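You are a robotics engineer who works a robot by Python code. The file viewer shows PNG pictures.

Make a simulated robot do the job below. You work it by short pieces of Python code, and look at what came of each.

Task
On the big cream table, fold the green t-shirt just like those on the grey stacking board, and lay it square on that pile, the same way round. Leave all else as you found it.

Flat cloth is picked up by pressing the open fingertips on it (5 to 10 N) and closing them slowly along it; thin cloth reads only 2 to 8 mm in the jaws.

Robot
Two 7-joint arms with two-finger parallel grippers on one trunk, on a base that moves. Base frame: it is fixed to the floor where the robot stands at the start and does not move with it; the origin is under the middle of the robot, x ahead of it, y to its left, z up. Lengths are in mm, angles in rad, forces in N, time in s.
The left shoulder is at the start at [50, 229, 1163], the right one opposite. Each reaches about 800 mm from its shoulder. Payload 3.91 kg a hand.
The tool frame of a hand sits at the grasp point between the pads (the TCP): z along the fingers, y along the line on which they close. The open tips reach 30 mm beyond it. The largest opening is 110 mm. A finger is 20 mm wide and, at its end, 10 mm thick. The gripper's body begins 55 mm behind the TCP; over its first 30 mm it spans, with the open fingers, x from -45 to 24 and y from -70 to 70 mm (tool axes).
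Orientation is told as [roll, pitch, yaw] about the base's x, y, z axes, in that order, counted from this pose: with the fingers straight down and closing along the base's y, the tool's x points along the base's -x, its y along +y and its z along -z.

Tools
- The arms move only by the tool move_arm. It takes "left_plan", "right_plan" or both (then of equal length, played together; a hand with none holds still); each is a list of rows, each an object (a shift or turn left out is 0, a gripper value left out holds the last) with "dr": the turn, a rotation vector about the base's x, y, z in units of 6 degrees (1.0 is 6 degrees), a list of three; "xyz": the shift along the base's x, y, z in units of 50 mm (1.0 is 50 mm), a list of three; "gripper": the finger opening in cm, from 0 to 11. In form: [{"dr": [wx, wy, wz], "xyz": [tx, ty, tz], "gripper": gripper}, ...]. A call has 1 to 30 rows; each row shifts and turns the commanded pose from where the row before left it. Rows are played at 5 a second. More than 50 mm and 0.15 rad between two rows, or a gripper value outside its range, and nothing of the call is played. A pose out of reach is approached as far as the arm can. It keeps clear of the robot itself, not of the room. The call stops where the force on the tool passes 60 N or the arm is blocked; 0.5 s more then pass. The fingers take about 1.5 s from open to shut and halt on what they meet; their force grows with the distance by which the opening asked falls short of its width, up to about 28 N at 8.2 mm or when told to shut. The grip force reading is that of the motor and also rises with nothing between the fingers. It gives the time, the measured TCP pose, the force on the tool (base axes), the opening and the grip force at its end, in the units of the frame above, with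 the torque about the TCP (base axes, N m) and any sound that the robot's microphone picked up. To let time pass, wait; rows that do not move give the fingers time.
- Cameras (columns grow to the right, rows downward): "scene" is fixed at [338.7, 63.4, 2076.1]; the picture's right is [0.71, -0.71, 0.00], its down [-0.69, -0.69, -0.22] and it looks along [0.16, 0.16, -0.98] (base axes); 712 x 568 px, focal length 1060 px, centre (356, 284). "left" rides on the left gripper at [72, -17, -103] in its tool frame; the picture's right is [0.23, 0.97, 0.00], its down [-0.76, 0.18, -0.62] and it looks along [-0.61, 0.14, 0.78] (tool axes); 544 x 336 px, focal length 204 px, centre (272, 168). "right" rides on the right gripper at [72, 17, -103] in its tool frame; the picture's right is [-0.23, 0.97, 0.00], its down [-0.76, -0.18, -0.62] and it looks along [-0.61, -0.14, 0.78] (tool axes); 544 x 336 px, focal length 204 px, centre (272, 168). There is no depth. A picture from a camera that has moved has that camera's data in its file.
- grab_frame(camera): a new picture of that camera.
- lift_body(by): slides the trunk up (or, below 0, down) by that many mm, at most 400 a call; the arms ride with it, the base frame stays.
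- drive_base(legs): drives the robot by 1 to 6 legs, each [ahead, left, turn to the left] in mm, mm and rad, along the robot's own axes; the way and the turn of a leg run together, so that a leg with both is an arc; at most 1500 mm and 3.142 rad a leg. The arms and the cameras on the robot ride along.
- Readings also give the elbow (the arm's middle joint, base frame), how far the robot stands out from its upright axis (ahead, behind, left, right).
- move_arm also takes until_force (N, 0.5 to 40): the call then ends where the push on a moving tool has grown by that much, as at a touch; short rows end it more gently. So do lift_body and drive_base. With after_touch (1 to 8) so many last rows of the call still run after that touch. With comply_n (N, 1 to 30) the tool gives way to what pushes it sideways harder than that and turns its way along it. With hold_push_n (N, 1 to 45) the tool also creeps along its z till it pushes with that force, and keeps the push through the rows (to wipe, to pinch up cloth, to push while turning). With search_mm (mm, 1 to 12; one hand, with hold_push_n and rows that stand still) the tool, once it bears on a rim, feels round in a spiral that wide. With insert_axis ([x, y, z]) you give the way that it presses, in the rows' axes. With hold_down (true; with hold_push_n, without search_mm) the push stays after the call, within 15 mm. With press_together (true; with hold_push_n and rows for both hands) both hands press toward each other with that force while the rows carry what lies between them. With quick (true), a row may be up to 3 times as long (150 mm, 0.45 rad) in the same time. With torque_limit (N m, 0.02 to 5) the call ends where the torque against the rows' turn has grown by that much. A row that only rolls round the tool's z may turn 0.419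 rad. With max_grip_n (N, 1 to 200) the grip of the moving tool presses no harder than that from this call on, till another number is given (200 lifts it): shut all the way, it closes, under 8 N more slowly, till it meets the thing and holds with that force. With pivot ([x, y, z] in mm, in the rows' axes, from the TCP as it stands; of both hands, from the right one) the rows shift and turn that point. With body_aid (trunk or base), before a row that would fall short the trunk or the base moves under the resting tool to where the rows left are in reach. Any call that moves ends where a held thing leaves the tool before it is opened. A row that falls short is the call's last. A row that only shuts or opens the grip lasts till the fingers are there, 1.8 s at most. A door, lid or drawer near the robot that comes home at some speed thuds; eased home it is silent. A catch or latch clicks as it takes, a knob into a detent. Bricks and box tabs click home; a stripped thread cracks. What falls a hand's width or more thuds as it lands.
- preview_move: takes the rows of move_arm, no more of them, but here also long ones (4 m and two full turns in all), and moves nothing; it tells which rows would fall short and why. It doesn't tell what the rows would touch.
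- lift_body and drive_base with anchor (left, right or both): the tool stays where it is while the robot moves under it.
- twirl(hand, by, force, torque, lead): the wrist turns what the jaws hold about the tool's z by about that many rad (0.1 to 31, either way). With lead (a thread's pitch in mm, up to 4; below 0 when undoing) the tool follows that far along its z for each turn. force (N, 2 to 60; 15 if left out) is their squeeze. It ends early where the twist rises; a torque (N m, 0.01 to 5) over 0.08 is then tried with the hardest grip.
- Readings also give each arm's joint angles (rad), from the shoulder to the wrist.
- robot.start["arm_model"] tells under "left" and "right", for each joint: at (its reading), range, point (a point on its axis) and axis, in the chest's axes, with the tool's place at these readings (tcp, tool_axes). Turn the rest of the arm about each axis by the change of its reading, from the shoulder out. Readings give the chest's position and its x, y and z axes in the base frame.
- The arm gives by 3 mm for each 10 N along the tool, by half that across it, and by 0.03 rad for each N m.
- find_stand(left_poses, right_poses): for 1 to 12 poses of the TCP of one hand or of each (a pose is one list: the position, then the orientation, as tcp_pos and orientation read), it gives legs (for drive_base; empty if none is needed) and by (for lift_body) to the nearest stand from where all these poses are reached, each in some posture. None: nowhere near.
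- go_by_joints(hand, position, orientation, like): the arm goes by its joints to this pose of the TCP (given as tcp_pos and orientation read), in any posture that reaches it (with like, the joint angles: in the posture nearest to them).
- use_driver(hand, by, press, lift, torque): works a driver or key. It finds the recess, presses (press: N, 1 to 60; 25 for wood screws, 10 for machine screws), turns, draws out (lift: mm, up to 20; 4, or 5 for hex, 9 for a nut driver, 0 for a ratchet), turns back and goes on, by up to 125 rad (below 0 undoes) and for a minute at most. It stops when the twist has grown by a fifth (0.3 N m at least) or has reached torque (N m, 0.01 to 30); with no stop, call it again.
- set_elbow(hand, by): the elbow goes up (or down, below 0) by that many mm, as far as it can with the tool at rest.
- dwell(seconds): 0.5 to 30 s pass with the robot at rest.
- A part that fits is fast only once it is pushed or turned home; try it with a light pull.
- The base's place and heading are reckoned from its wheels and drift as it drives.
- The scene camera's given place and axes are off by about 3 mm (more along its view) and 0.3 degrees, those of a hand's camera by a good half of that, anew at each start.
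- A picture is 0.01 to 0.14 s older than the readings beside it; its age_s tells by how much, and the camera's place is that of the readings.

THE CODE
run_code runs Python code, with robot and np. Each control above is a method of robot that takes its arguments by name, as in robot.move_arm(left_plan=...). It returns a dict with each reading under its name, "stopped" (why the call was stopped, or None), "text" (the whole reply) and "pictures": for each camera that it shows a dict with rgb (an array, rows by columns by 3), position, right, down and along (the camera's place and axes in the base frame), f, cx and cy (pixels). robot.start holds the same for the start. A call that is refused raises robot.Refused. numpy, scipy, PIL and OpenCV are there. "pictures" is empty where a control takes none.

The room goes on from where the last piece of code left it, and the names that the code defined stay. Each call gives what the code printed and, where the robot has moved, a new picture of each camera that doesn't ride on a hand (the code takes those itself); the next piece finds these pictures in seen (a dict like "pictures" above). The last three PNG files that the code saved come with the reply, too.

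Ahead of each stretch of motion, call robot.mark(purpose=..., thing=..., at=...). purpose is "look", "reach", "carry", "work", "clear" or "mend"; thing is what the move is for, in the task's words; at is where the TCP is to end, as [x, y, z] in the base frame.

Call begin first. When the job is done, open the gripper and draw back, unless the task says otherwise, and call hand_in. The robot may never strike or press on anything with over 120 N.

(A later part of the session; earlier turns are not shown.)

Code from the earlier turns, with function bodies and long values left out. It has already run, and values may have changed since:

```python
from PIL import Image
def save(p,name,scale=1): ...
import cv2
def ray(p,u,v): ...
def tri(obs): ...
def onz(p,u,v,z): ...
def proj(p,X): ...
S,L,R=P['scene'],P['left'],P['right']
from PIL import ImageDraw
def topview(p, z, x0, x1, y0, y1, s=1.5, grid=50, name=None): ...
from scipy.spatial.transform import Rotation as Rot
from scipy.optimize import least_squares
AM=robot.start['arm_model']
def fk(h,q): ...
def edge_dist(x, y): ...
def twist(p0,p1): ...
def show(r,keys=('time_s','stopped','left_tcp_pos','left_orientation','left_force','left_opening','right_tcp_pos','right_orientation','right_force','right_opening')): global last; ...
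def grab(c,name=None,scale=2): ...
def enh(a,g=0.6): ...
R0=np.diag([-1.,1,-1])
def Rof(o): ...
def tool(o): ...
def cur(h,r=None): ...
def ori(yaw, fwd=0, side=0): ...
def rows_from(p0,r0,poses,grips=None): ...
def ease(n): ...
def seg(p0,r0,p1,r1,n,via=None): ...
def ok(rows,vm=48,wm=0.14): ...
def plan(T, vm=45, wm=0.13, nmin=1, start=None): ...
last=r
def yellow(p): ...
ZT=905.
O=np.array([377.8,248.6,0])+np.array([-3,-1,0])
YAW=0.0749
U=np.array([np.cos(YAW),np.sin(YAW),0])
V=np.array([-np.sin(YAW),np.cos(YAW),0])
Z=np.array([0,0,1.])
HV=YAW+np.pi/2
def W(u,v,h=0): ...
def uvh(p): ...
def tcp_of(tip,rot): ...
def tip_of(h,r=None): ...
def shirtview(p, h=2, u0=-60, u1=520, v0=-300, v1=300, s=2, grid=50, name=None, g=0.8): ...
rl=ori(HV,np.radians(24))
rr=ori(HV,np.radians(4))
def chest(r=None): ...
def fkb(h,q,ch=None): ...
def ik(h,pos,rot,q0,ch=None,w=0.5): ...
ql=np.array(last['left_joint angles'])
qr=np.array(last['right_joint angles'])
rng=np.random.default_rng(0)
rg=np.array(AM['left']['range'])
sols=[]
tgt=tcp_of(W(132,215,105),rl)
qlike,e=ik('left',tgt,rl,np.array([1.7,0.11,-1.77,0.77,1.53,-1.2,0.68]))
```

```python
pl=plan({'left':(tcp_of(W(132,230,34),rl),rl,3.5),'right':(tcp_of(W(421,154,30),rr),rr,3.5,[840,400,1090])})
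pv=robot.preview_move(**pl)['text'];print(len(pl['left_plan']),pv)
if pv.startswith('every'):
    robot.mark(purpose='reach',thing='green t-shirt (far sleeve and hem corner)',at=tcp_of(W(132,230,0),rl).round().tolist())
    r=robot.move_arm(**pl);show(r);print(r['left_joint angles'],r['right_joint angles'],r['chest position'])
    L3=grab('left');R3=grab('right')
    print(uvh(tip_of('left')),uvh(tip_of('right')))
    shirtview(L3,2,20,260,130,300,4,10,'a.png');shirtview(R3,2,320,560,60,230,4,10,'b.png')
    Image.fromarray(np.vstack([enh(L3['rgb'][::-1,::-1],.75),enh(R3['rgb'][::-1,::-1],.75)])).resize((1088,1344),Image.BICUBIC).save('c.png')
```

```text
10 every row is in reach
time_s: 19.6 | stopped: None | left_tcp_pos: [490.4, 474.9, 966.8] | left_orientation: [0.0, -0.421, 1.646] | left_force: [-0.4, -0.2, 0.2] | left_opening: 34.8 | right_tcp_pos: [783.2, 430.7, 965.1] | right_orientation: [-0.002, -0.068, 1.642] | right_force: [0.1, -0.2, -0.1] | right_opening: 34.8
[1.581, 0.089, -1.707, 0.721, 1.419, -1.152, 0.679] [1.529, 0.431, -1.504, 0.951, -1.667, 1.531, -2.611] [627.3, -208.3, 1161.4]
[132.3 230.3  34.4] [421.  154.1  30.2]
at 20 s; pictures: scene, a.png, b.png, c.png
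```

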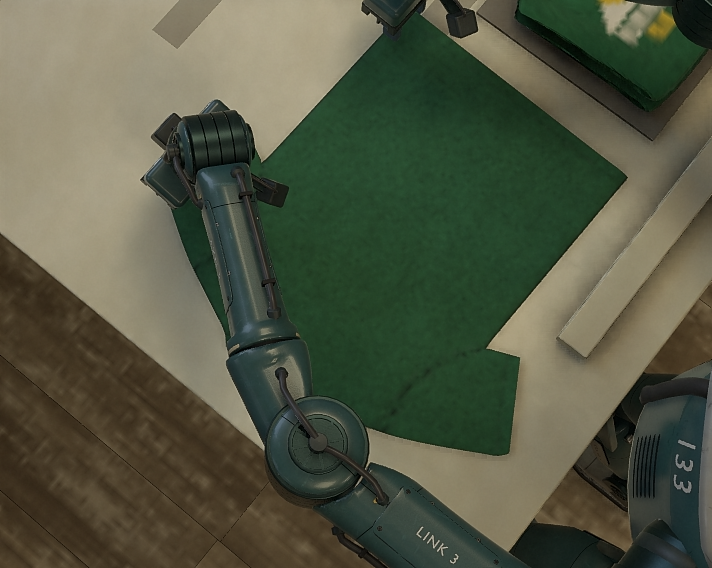

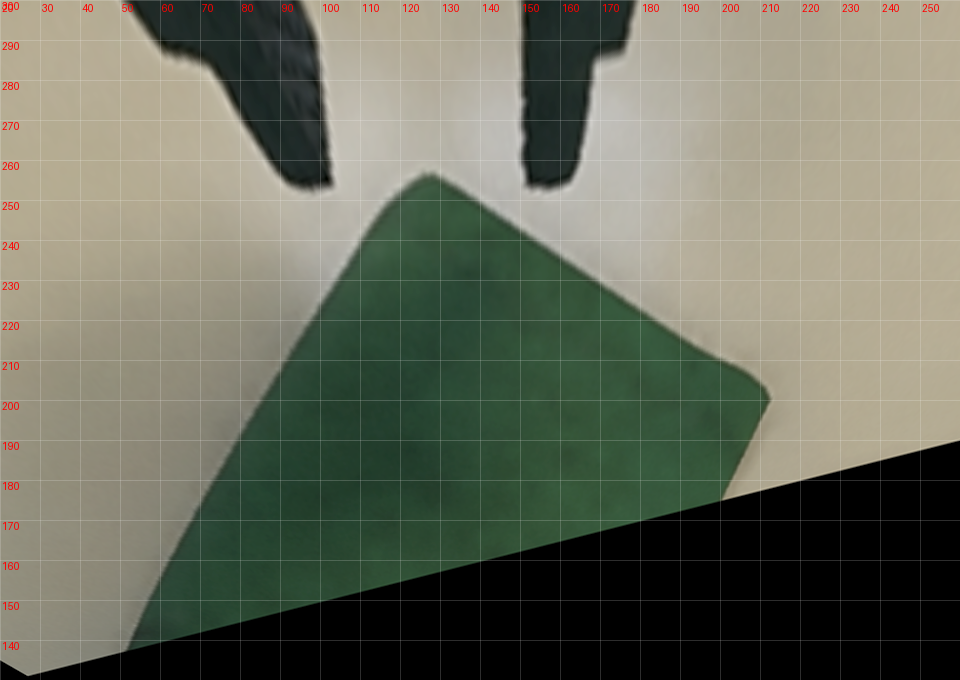

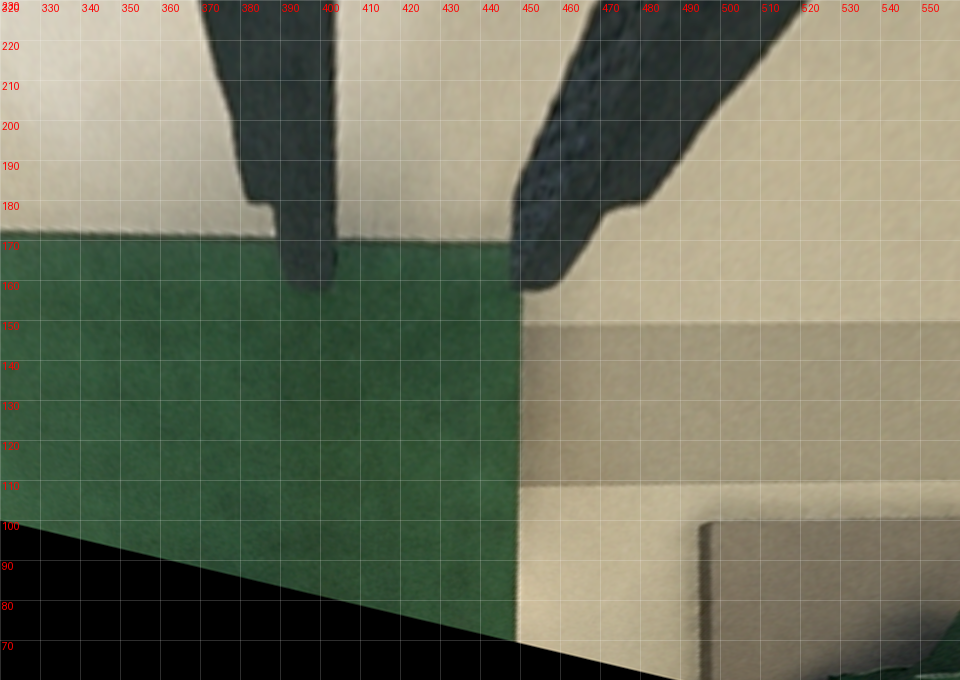

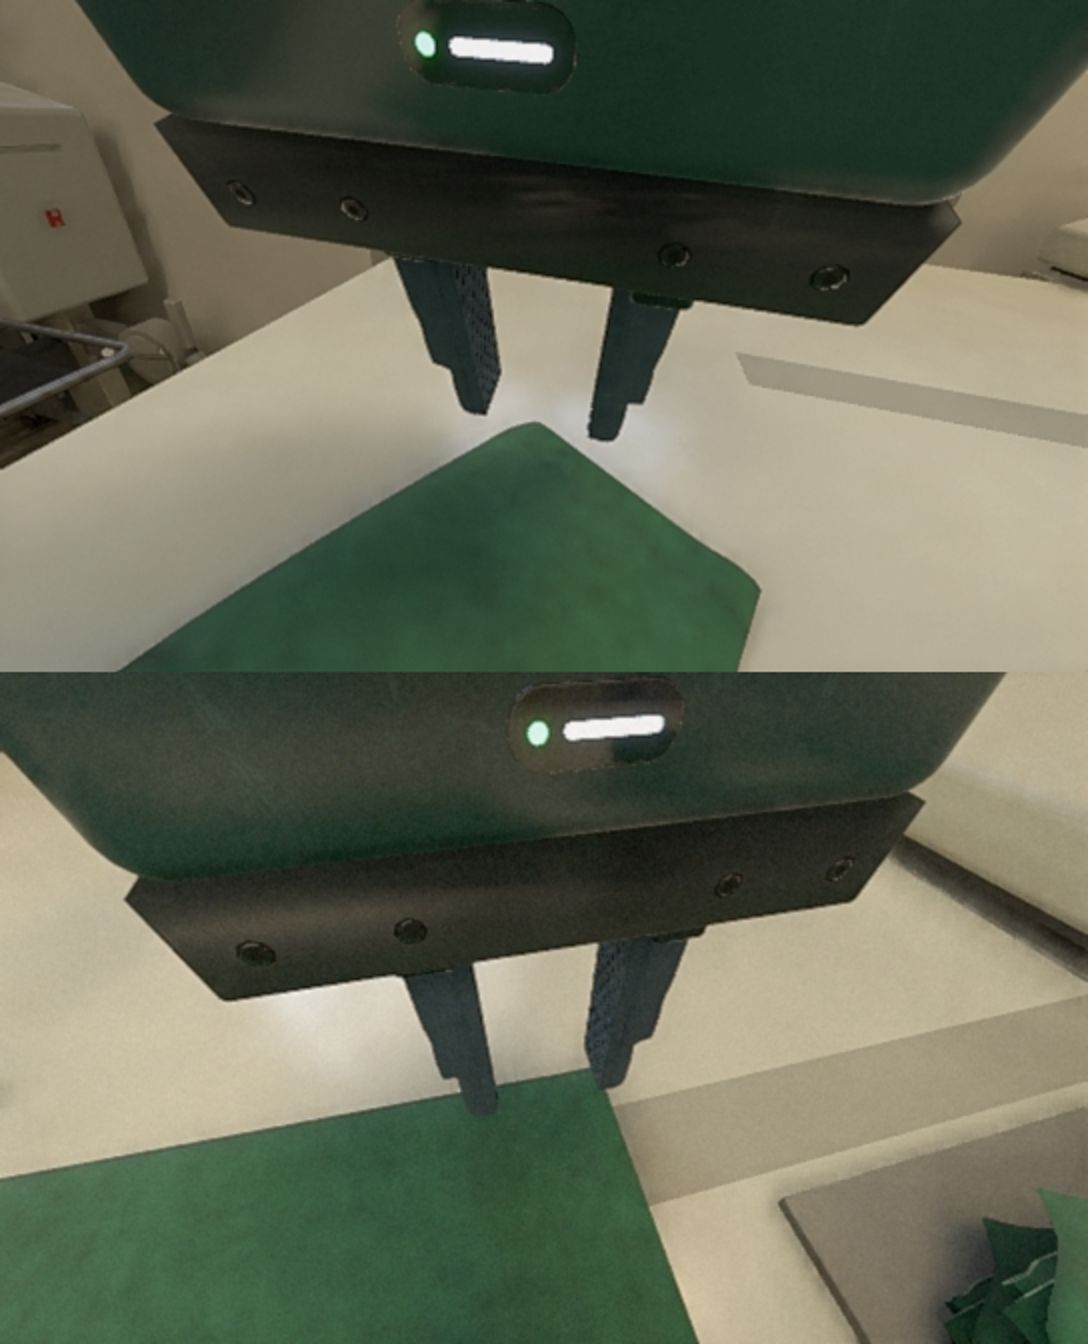

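```python
def to_tool(h,X,r=None):
    p,rot=cur(h,r);return (rot.as_matrix()@R0).T@(np.array(X)-p)
def on_tool_y(h,pic,u,v,y):
    p,rot=cur(h);M=rot.as_matrix()@R0;o,d=ray(pic,u,v);o=M.T@(o-p);d=M.T@d
    return (o+d*(y-o[1])/d[1]).round(1)
for X,Y in [(486,414),(500,376),(487,268),(470,365)]:
    print(on_tool_y('left',L3,543.5-X/2,335.5-Y/2,17.4))
Image.fromarray(enh(L3['rgb'][::-1,::-1],.5)[120:240,180:360]).resize((1080,720),Image.BICUBIC).save('a.png')
Image.fromarray(enh(R3['rgb'][::-1,::-1],.5)[220:336,420:544]).resize((992,928),Image.BICUBIC).save('b.png')
```

```text
[12.4 17.4 24.4]
[-4.2 17.4 25.1]
[ -6.7  17.4 -26.5]
[14.7 17.4 -9.3]
at 20 s; pictures: a.png, b.png
```

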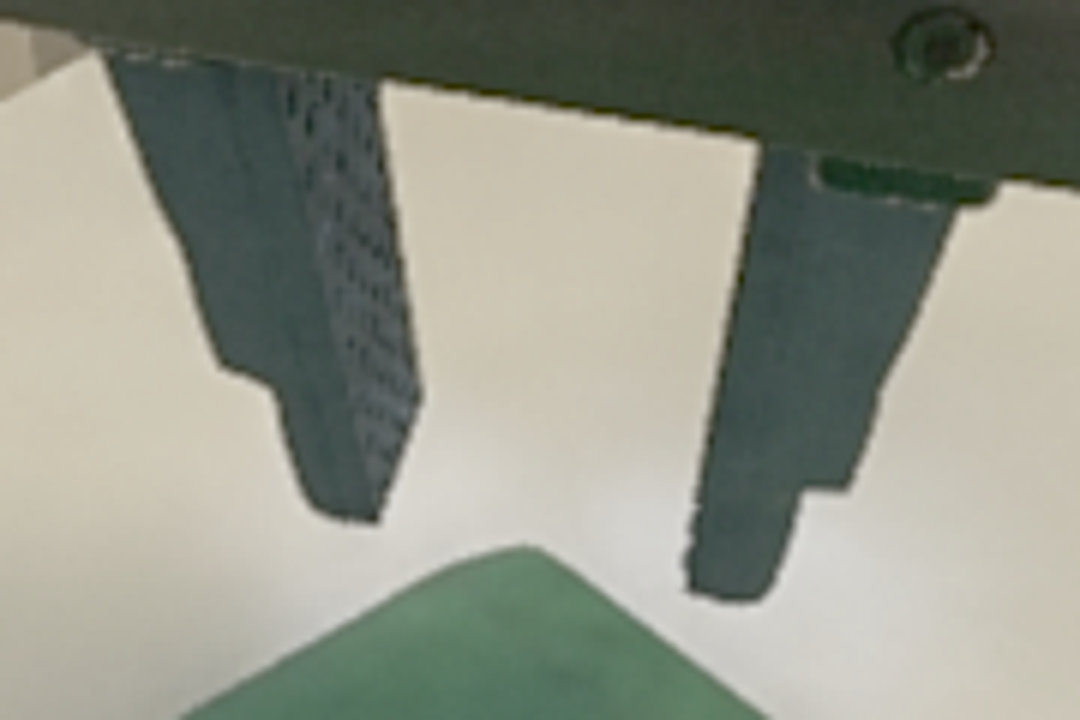

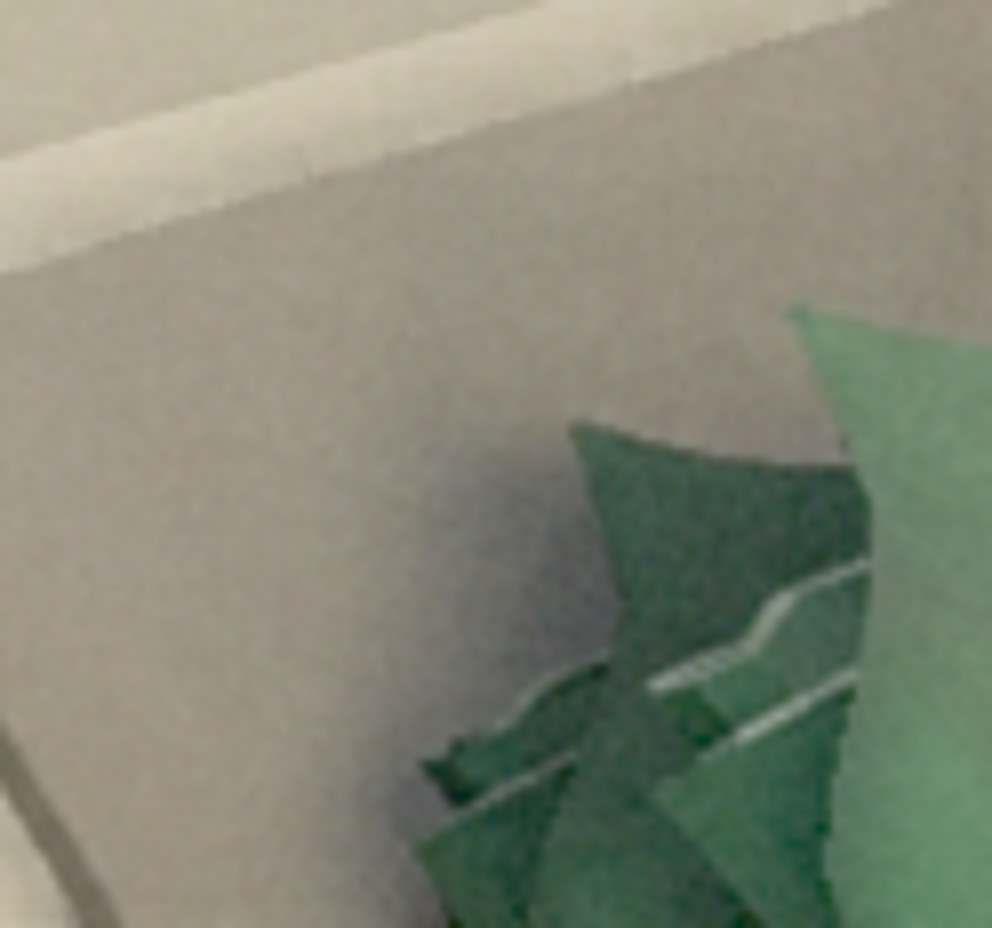

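```python
pl=plan({'left':(tcp_of(W(141,232,13),rl),rl,3.5),'right':(tcp_of(W(420,157,10),rr),rr,3.5)},vm=15)
robot.mark(purpose='reach',thing='green t-shirt (far sleeve and hem corner)',at=tcp_of(W(141,232,5),rl).round().tolist())
r=robot.move_arm(**pl);show(r)
still=lambda n,g=None:[{'xyz':[0,0,0]} if g is None else {'xyz':[0,0,0],'gripper':g} for _ in range(n)]
try:
    r=robot.move_arm(left_plan=still(5),right_plan=still(5),hold_push_n=7,insert_axis=[0,0,-1])
except robot.Refused as ex:
    print('refused',ex); r=robot.move_arm(left_plan=still(5),right_plan=still(5),hold_push_n=7)
show(r);print(r['text']);print(uvh(tip_of('left')),uvh(tip_of('right')))
def hands(name='c.png',g=.7):
    a=grab('left');b=grab('right')
    Image.fromarray(np.vstack([enh(a['rgb'][::-1,::-1],g)[100:],enh(b['rgb'][::-1,::-1],g)[100:]])).resize((1360,1180),Image.BICUBIC).save(name)
    return a,b
L4,R4=hands()
```

```text
time_s: 20.5 | stopped: None | left_tcp_pos: [498.7, 476.1, 945.7] | left_orientation: [0.002, -0.421, 1.646] | left_force: [0.5, -0.6, 0.2] | left_opening: 34.8 | right_tcp_pos: [782.7, 433.2, 945.4] | right_orientation: [0.004, -0.075, 1.651] | right_force: [-0.1, 0.1, -0.2] | right_opening: 34.8
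time_s: 21.7 | stopped: None | left_tcp_pos: [499.3, 476.3, 934.3] | left_orientation: [0.0, -0.424, 1.646] | left_force: [-0.5, -0.8, 4.6] | left_opening: 34.8 | right_tcp_pos: [782.4, 432.9, 942.3] | right_orientation: [0.003, -0.077, 1.649] | right_force: [0.7, 0.3, 6.8] | right_opening: 34.8
time_s: 21.7
left_tcp_pos: [499.3, 476.3, 934.3]
left_orientation: [0.0, -0.424, 1.646]
left_force: [-0.5, -0.8, 4.6]
left_mean force: [-0.25, -0.2, 0.75]
left_torque: [0.03, 0.08, 0.01]
left_opening: 34.8
left_grip_force: 0.2
left_joint angles: [1.518, 0.044, -1.709, 0.651, 1.389, -1.103, 0.672]
left_elbow: [374.0, 131.1, 1142.9]
right_tcp_pos: [782.4, 432.9, 942.3]
right_orientation: [0.003, -0.077, 1.649]
right_force: [0.7, 0.3, 6.8]
right_mean force: [0.53, -0.14, 4.96]
right_torque: [-0.03, 0.03, 0.02]
right_opening: 34.8
right_grip_force: 0.1
right_joint angles: [1.489, 0.422, -1.51, 0.927, -1.681, 1.482, -2.627]
right_elbow: [935.0, 159.1, 1139.1]
left joints allow a turn about the tool's z of: [3.665, -2.269]
right joints allow a turn about the tool's z of: [5.585, -0.349]
trunk travel left (down, up): [-383.0, 120.0]
robot x, y, heading: [630.5, -209.7, 1.659]
stands out: [720.0, 300.0, 300.0, 400.0]
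chest position: [627.6, -209.6, 1161.7]
chest axes: [[-0.0861, 0.9963, 0.0013], [-0.9963, -0.0861, -0.0001], [0.0001, -0.0013, 1.0]]
[141.3 231.1   2. ] [420.2 156.6   7.4]
at 22 s; pictures: scene, c.png
```

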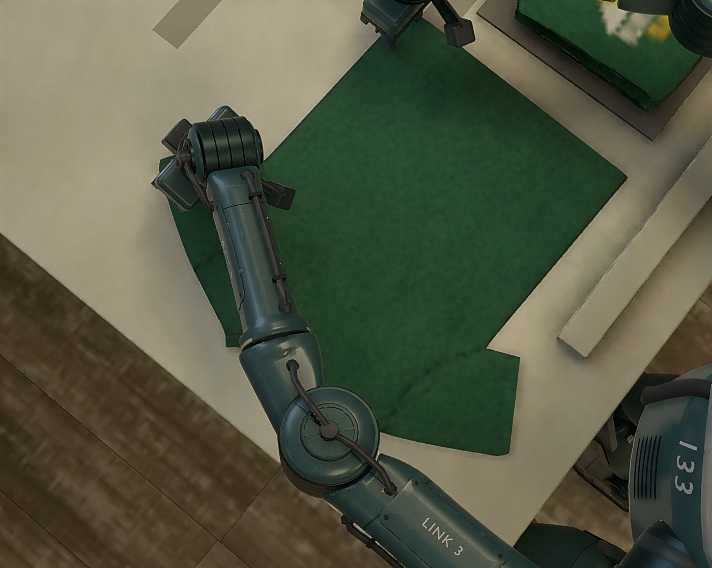

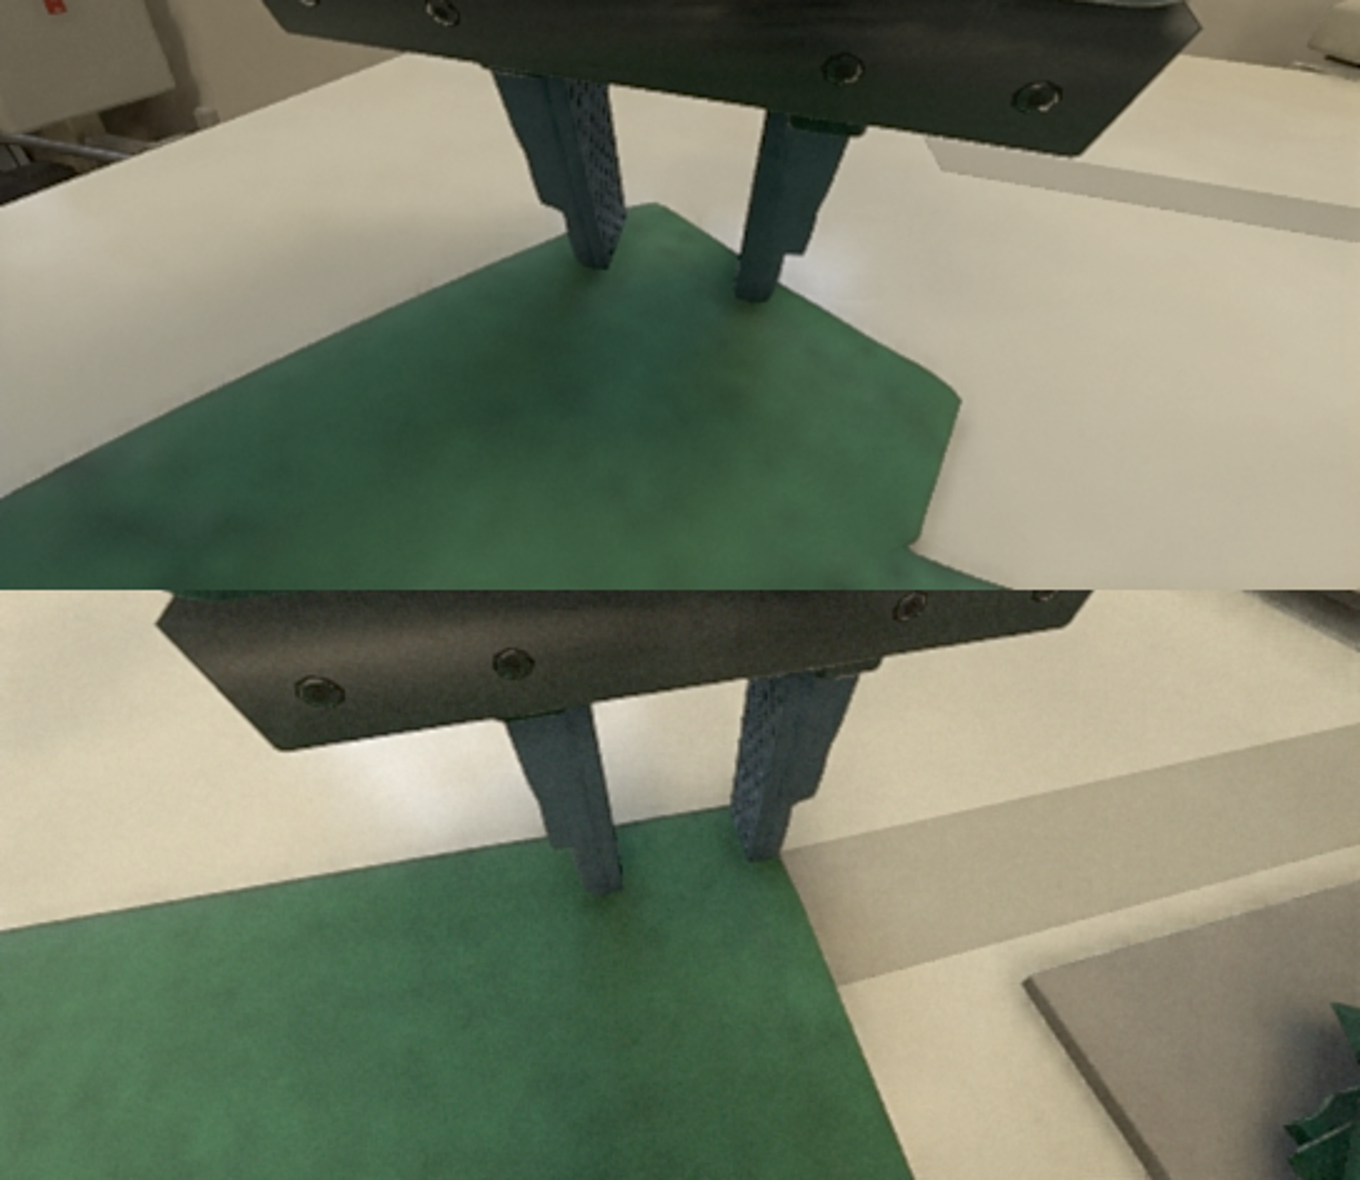

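```python
def pinch_rows(g0,d,step=5,pre=1,post=2):
    gs=list(np.arange(g0-step,3,-step))+[0]
    n=len(gs)
    return still(pre)+[{'xyz':(np.array(d)/n/50).tolist(),'gripper':float(g)/10} for g in gs]+still(post)
robot.mark(purpose='work',thing='green t-shirt (pinch up the far side)',at=last['left_tcp_pos'])
r=robot.move_arm(left_plan=pinch_rows(35,3*U-9*V),right_plan=pinch_rows(35,-15*U-2*V),hold_push_n=7,insert_axis=[0,0,-1])
show(r);print(r['left_grip_force'],r['right_grip_force'],uvh(tip_of('left')),uvh(tip_of('right')))
L5,R5=hands()
```

```text
time_s: 23.9 | stopped: None | left_tcp_pos: [502.5, 467.7, 934.1] | left_orientation: [-0.002, -0.427, 1.644] | left_force: [-0.1, 0.7, 7.1] | left_opening: 3.0 | right_tcp_pos: [767.8, 430.0, 942.3] | right_orientation: [0.002, -0.077, 1.649] | right_force: [1.0, 0.1, 6.0] | right_opening: 3.3
28.1 27.8 [143.9 222.4   1.8] [405.5 154.8   7.4]
at 24 s; pictures: scene, c.png
```

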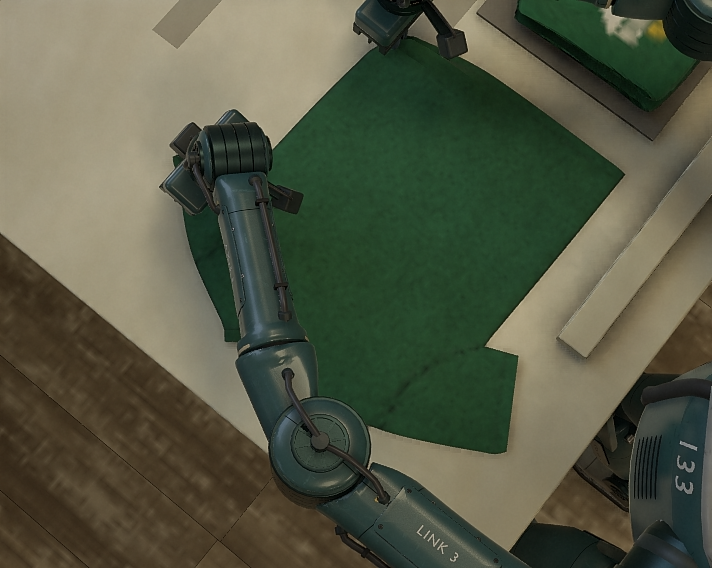

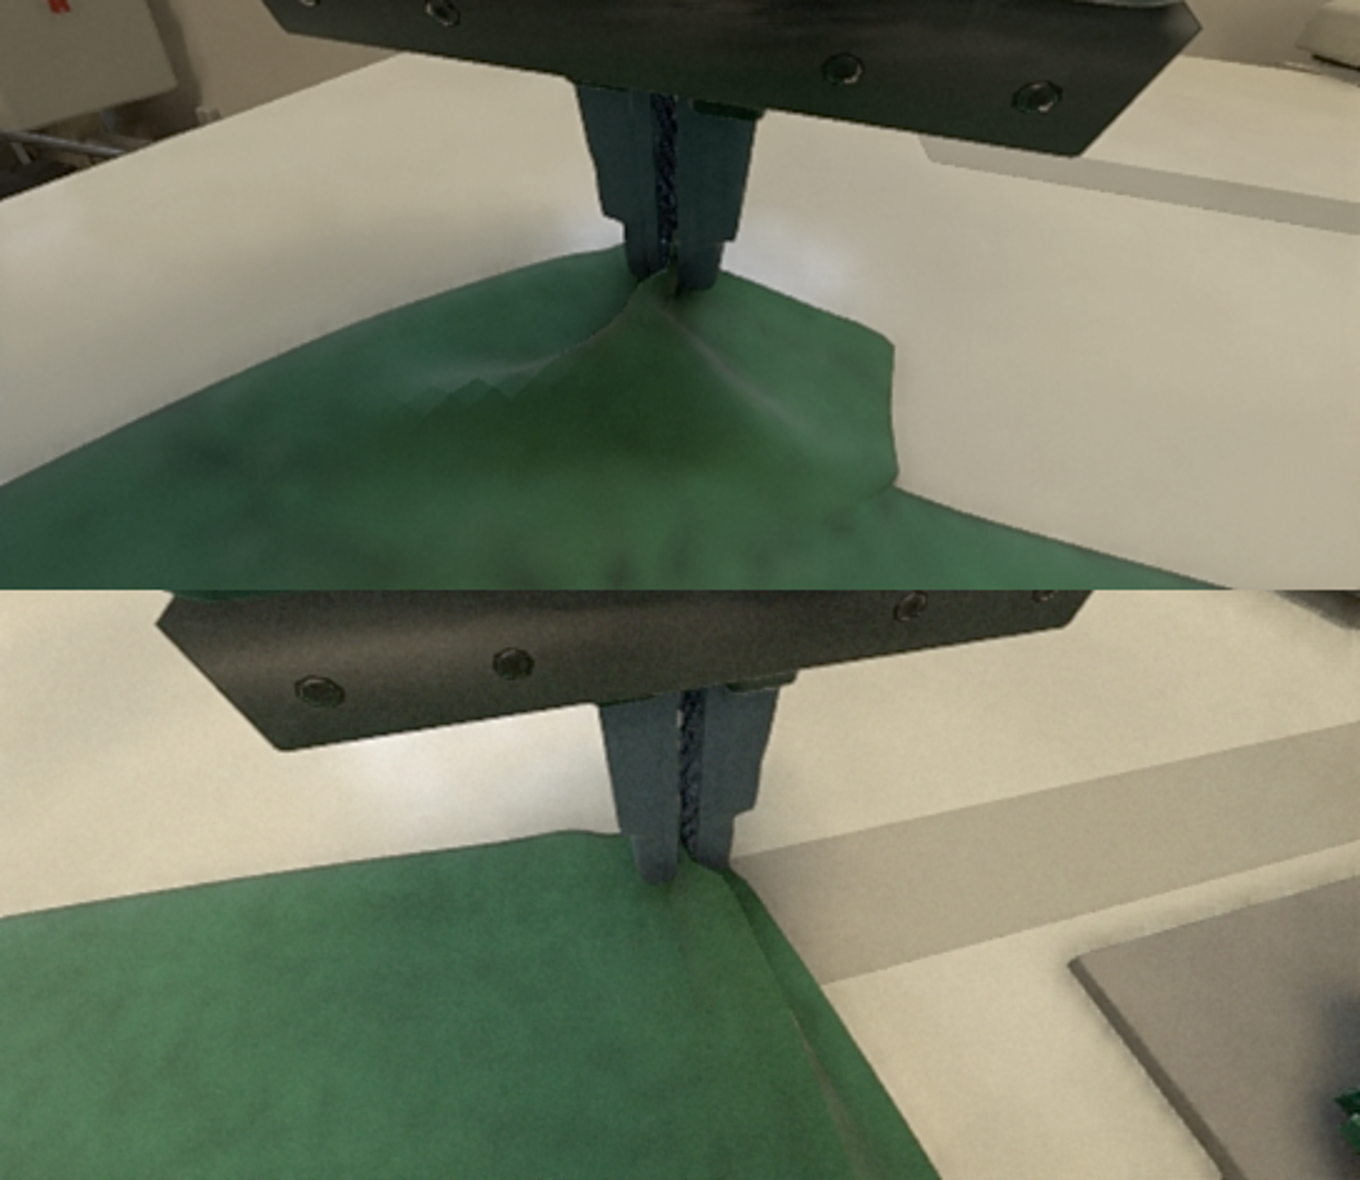

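```python
def gmask(p):
    a=p['rgb'].astype(int);return (a[...,1]-a[...,0]>14)&(a[...,1]-a[...,2]>12)
def sc(u,v,h=2,p=None): return uvh(onz(p or S,u,v,ZT+h))[:2]
S1=seen['scene']
for n,a,b in [('hemR',(627.5,177.5),(624.5,174.5)),('pitR',(487,348),(484.5,345.5)),('slRtop',(509,454),(506.5,451.5)),('colL',(227,346),(224,341))]:
    print(n,sc(*a),sc(*b))
def arc(h,uv1,h1,H,lean0,lean1,n,yaw=None):
    t0=tip_of(h);t1=W(uv1[0],uv1[1],h1);out=[]
    for s in ease(n):
        th=np.pi*s;k=0.5-0.5*np.cos(th)
        tip=t0+(t1-t0)*k+Z*H*np.sin(th)
        rot=ori(HV if yaw is None else yaw,np.radians(lean0+(lean1-lean0)*s))
        out.append((tcp_of(tip,rot),rot))
    return rows_from(*cur(h),out)
pl=dict(left_plan=arc('left',(143,-27),24,108,24,40,18),right_plan=arc('right',(405,62),28,38,4,40,18))
print(ok(pl['left_plan']),robot.preview_move(**pl)['text'])
shirtview(S1,name='top.png')
```

```text
hemR [ 451.2 -165. ] [ 451.9 -160.2]
pitR [ 190.4 -167.5] [ 190.8 -163.6]
slRtop [ 115.2 -259.5] [ 115.5 -255.7]
colL [ 3.2 54.2] [ 5.2 60.5]
True every row is in reach
at 24 s; pictures: scene, top.png
```

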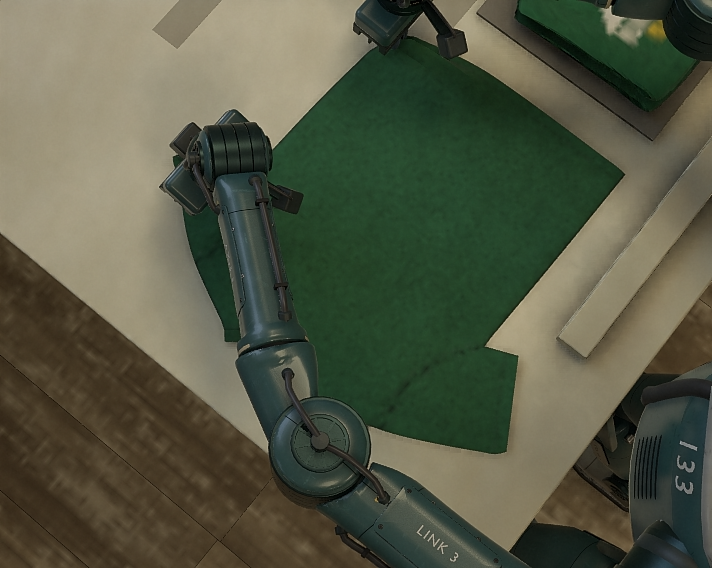

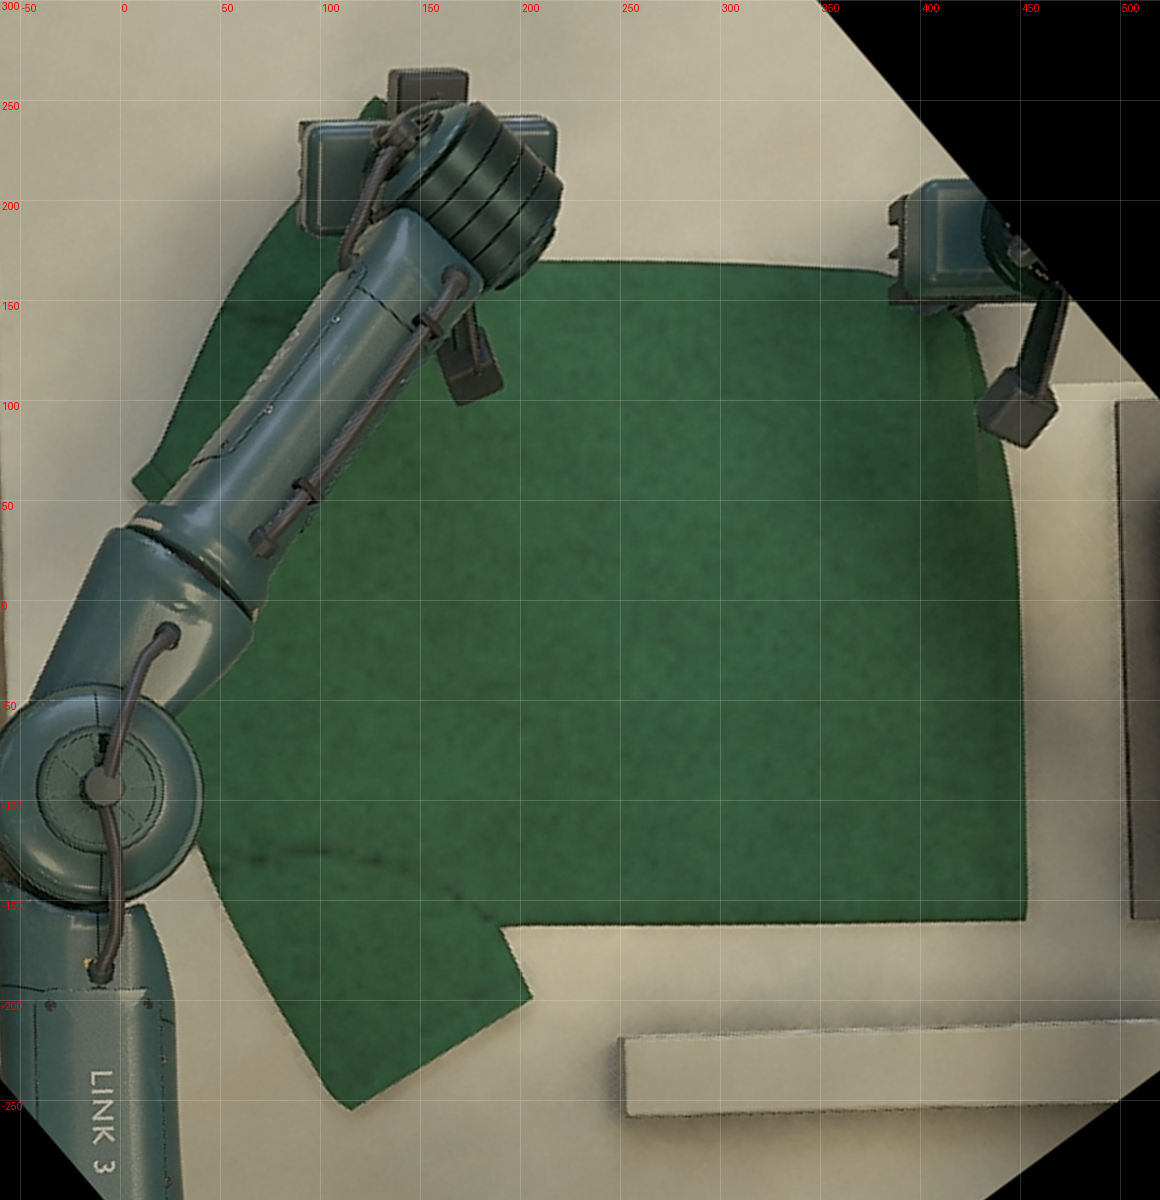

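```python
robot.mark(purpose='work',thing='green t-shirt (fold the far side in)',at=tcp_of(W(143,-27,24),ori(HV,0.7)).round().tolist())
r=robot.move_arm(**pl);show(r);print(uvh(tip_of('left')),uvh(tip_of('right')),r['left_joint angles'],r['right_joint angles'])
S2=grab('scene');shirtview(S2,6,name='top.png')
L6,R6=hands()
```

```text
time_s: 28.1 | stopped: None | left_tcp_pos: [520.6, 211.9, 947.6] | left_orientation: [-0.003, -0.683, 1.643] | left_force: [0.3, 0.1, 0.2] | left_opening: 3.0 | right_tcp_pos: [774.6, 320.8, 951.4] | right_orientation: [-0.002, -0.689, 1.649] | right_force: [-0.5, 0.0, -0.5] | right_opening: 3.3
[142.9 -27.6  19.3] [404.2  62.2  23.2] [1.662, 0.494, -1.911, 2.211, 0.773, -1.431, 1.855] [1.41, 0.89, -1.6, 2.046, -2.398, 1.25, -1.827]
at 28 s; pictures: scene, top.png, c.png
```

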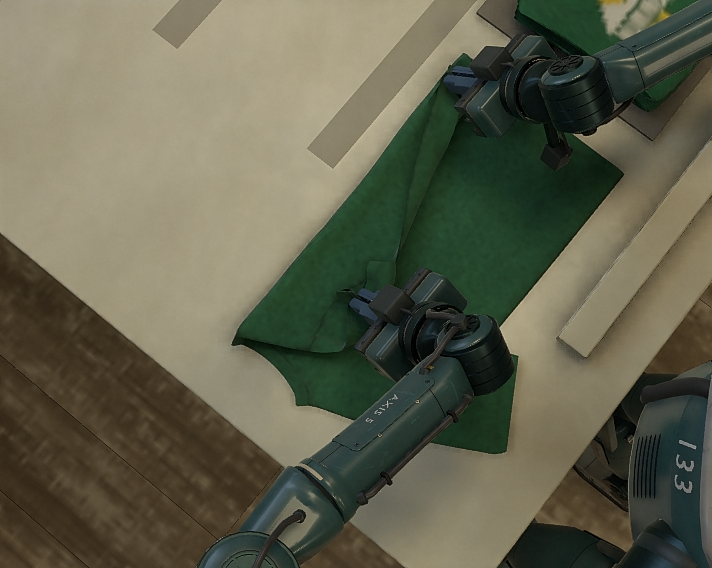

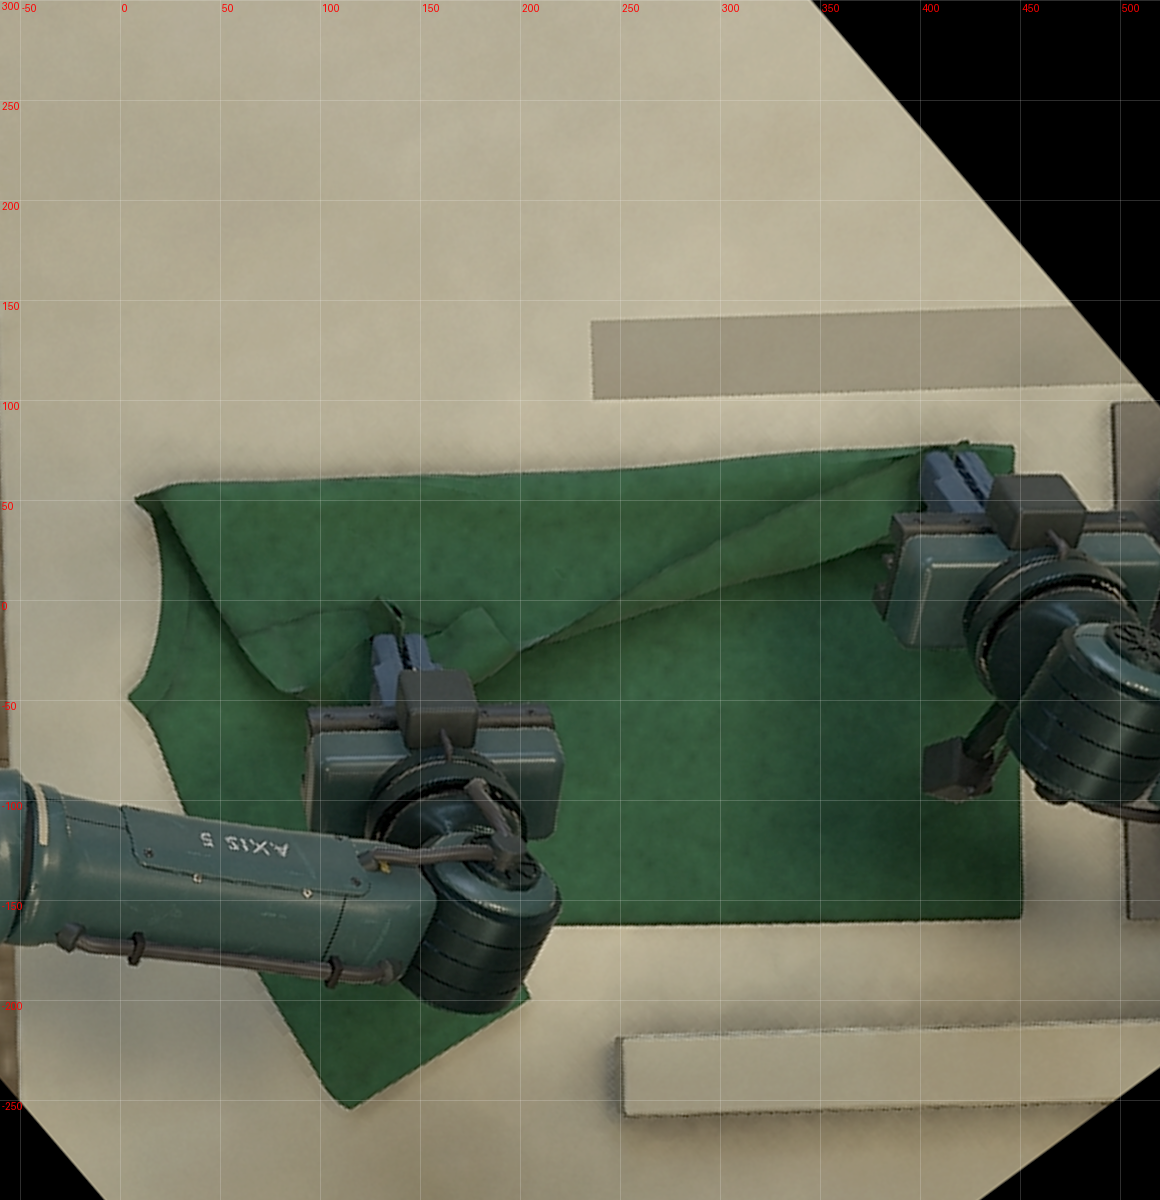

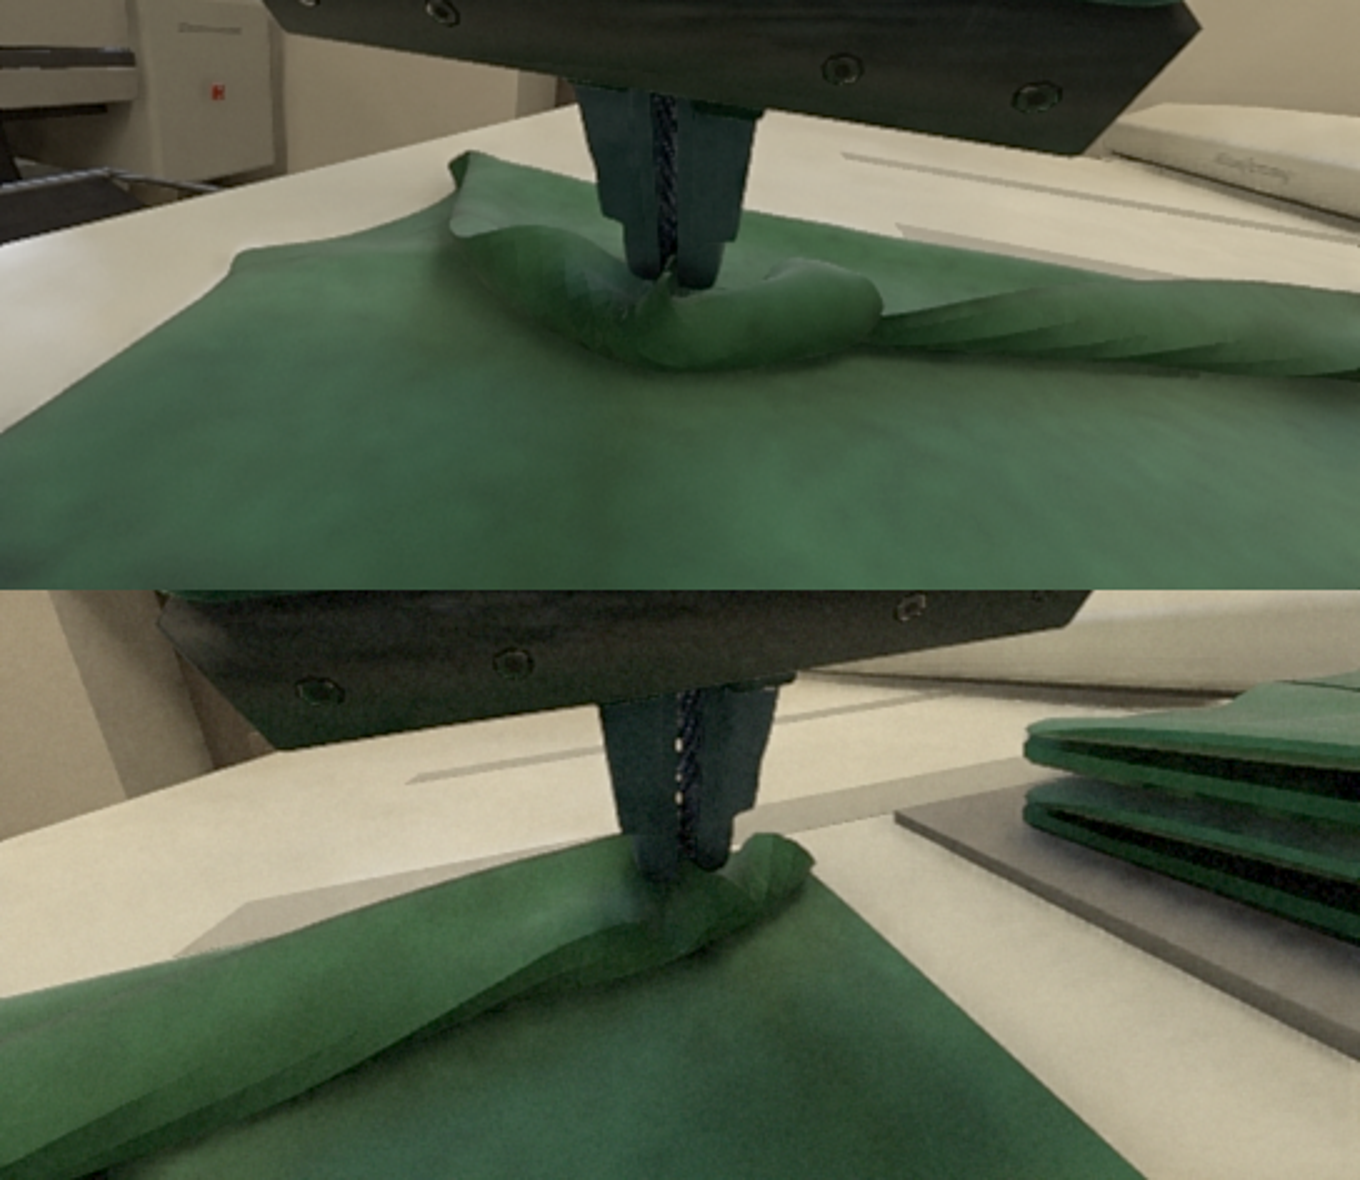

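```python
def tipmove(T,vm=25,wm=0.1,nmin=1):
    # T: {hand:(tip,rot,grip,via_tip)}; interpolates the fingertip point
    for n in range(nmin,31):
        out={}
        for h,t in T.items():
            p0,r0=cur(h);g=t[2] if len(t)>2 else None;via=t[3] if len(t)>3 else None
            poses=[(tcp_of(p,rq),rq) for p,rq in seg(tip_of(h),r0,t[0],t[1],n,via)]
            out[h+'_plan']=rows_from(p0,r0,poses,[g]*n if not isinstance(g,(list,tuple)) else list(np.interp(np.arange(1,n+1)/n,np.linspace(0,1,len(g)),g)))
        if all(ok(v,vm,wm) for v in out.values()): return out
    raise Exception('too long')
D=np.radians
def go(pl,**kw):
    pv=robot.preview_move(**pl)['text']
    if not pv.startswith('every'): print('NOT PLAYED',pv);return None
    r=robot.move_arm(**pl,**kw);show(r);print('tips',uvh(tip_of('left')),uvh(tip_of('right')),'q',r['left_joint angles'],r['right_joint angles']);return r
pl=tipmove({'left':(W(143,85,108),ori(HV,D(50)),None,W(143,5,95)),'right':(W(404,108,56),ori(HV,D(55)),None,W(404,72,52))})
robot.mark(purpose='mend',thing='green t-shirt (far fold line too far in)',at=tcp_of(W(143,85,108),ori(HV,D(50))).round().tolist())
go(pl)
S3=grab('scene');shirtview(S3,6,name='top.png')
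L7,R7=hands()
```

```text
time_s: 30.0 | stopped: None | left_tcp_pos: [513.1, 320.8, 1032.1] | left_orientation: [0.003, -0.878, 1.648] | left_force: [-0.3, -0.4, 0.0] | left_opening: 3.0 | right_tcp_pos: [771.6, 361.1, 977.9] | right_orientation: [0.008, -0.963, 1.633] | right_force: [-0.5, -0.1, -1.0] | right_opening: 3.3
tips [143.2  85.7 107.9] [404.3 108.1  55.8] q [1.78, 0.483, -1.836, 1.944, 0.782, -1.314, 1.644] [1.375, 0.878, -1.597, 2.016, -2.716, 1.176, -1.717]
at 31 s; pictures: scene, top.png, c.png
```

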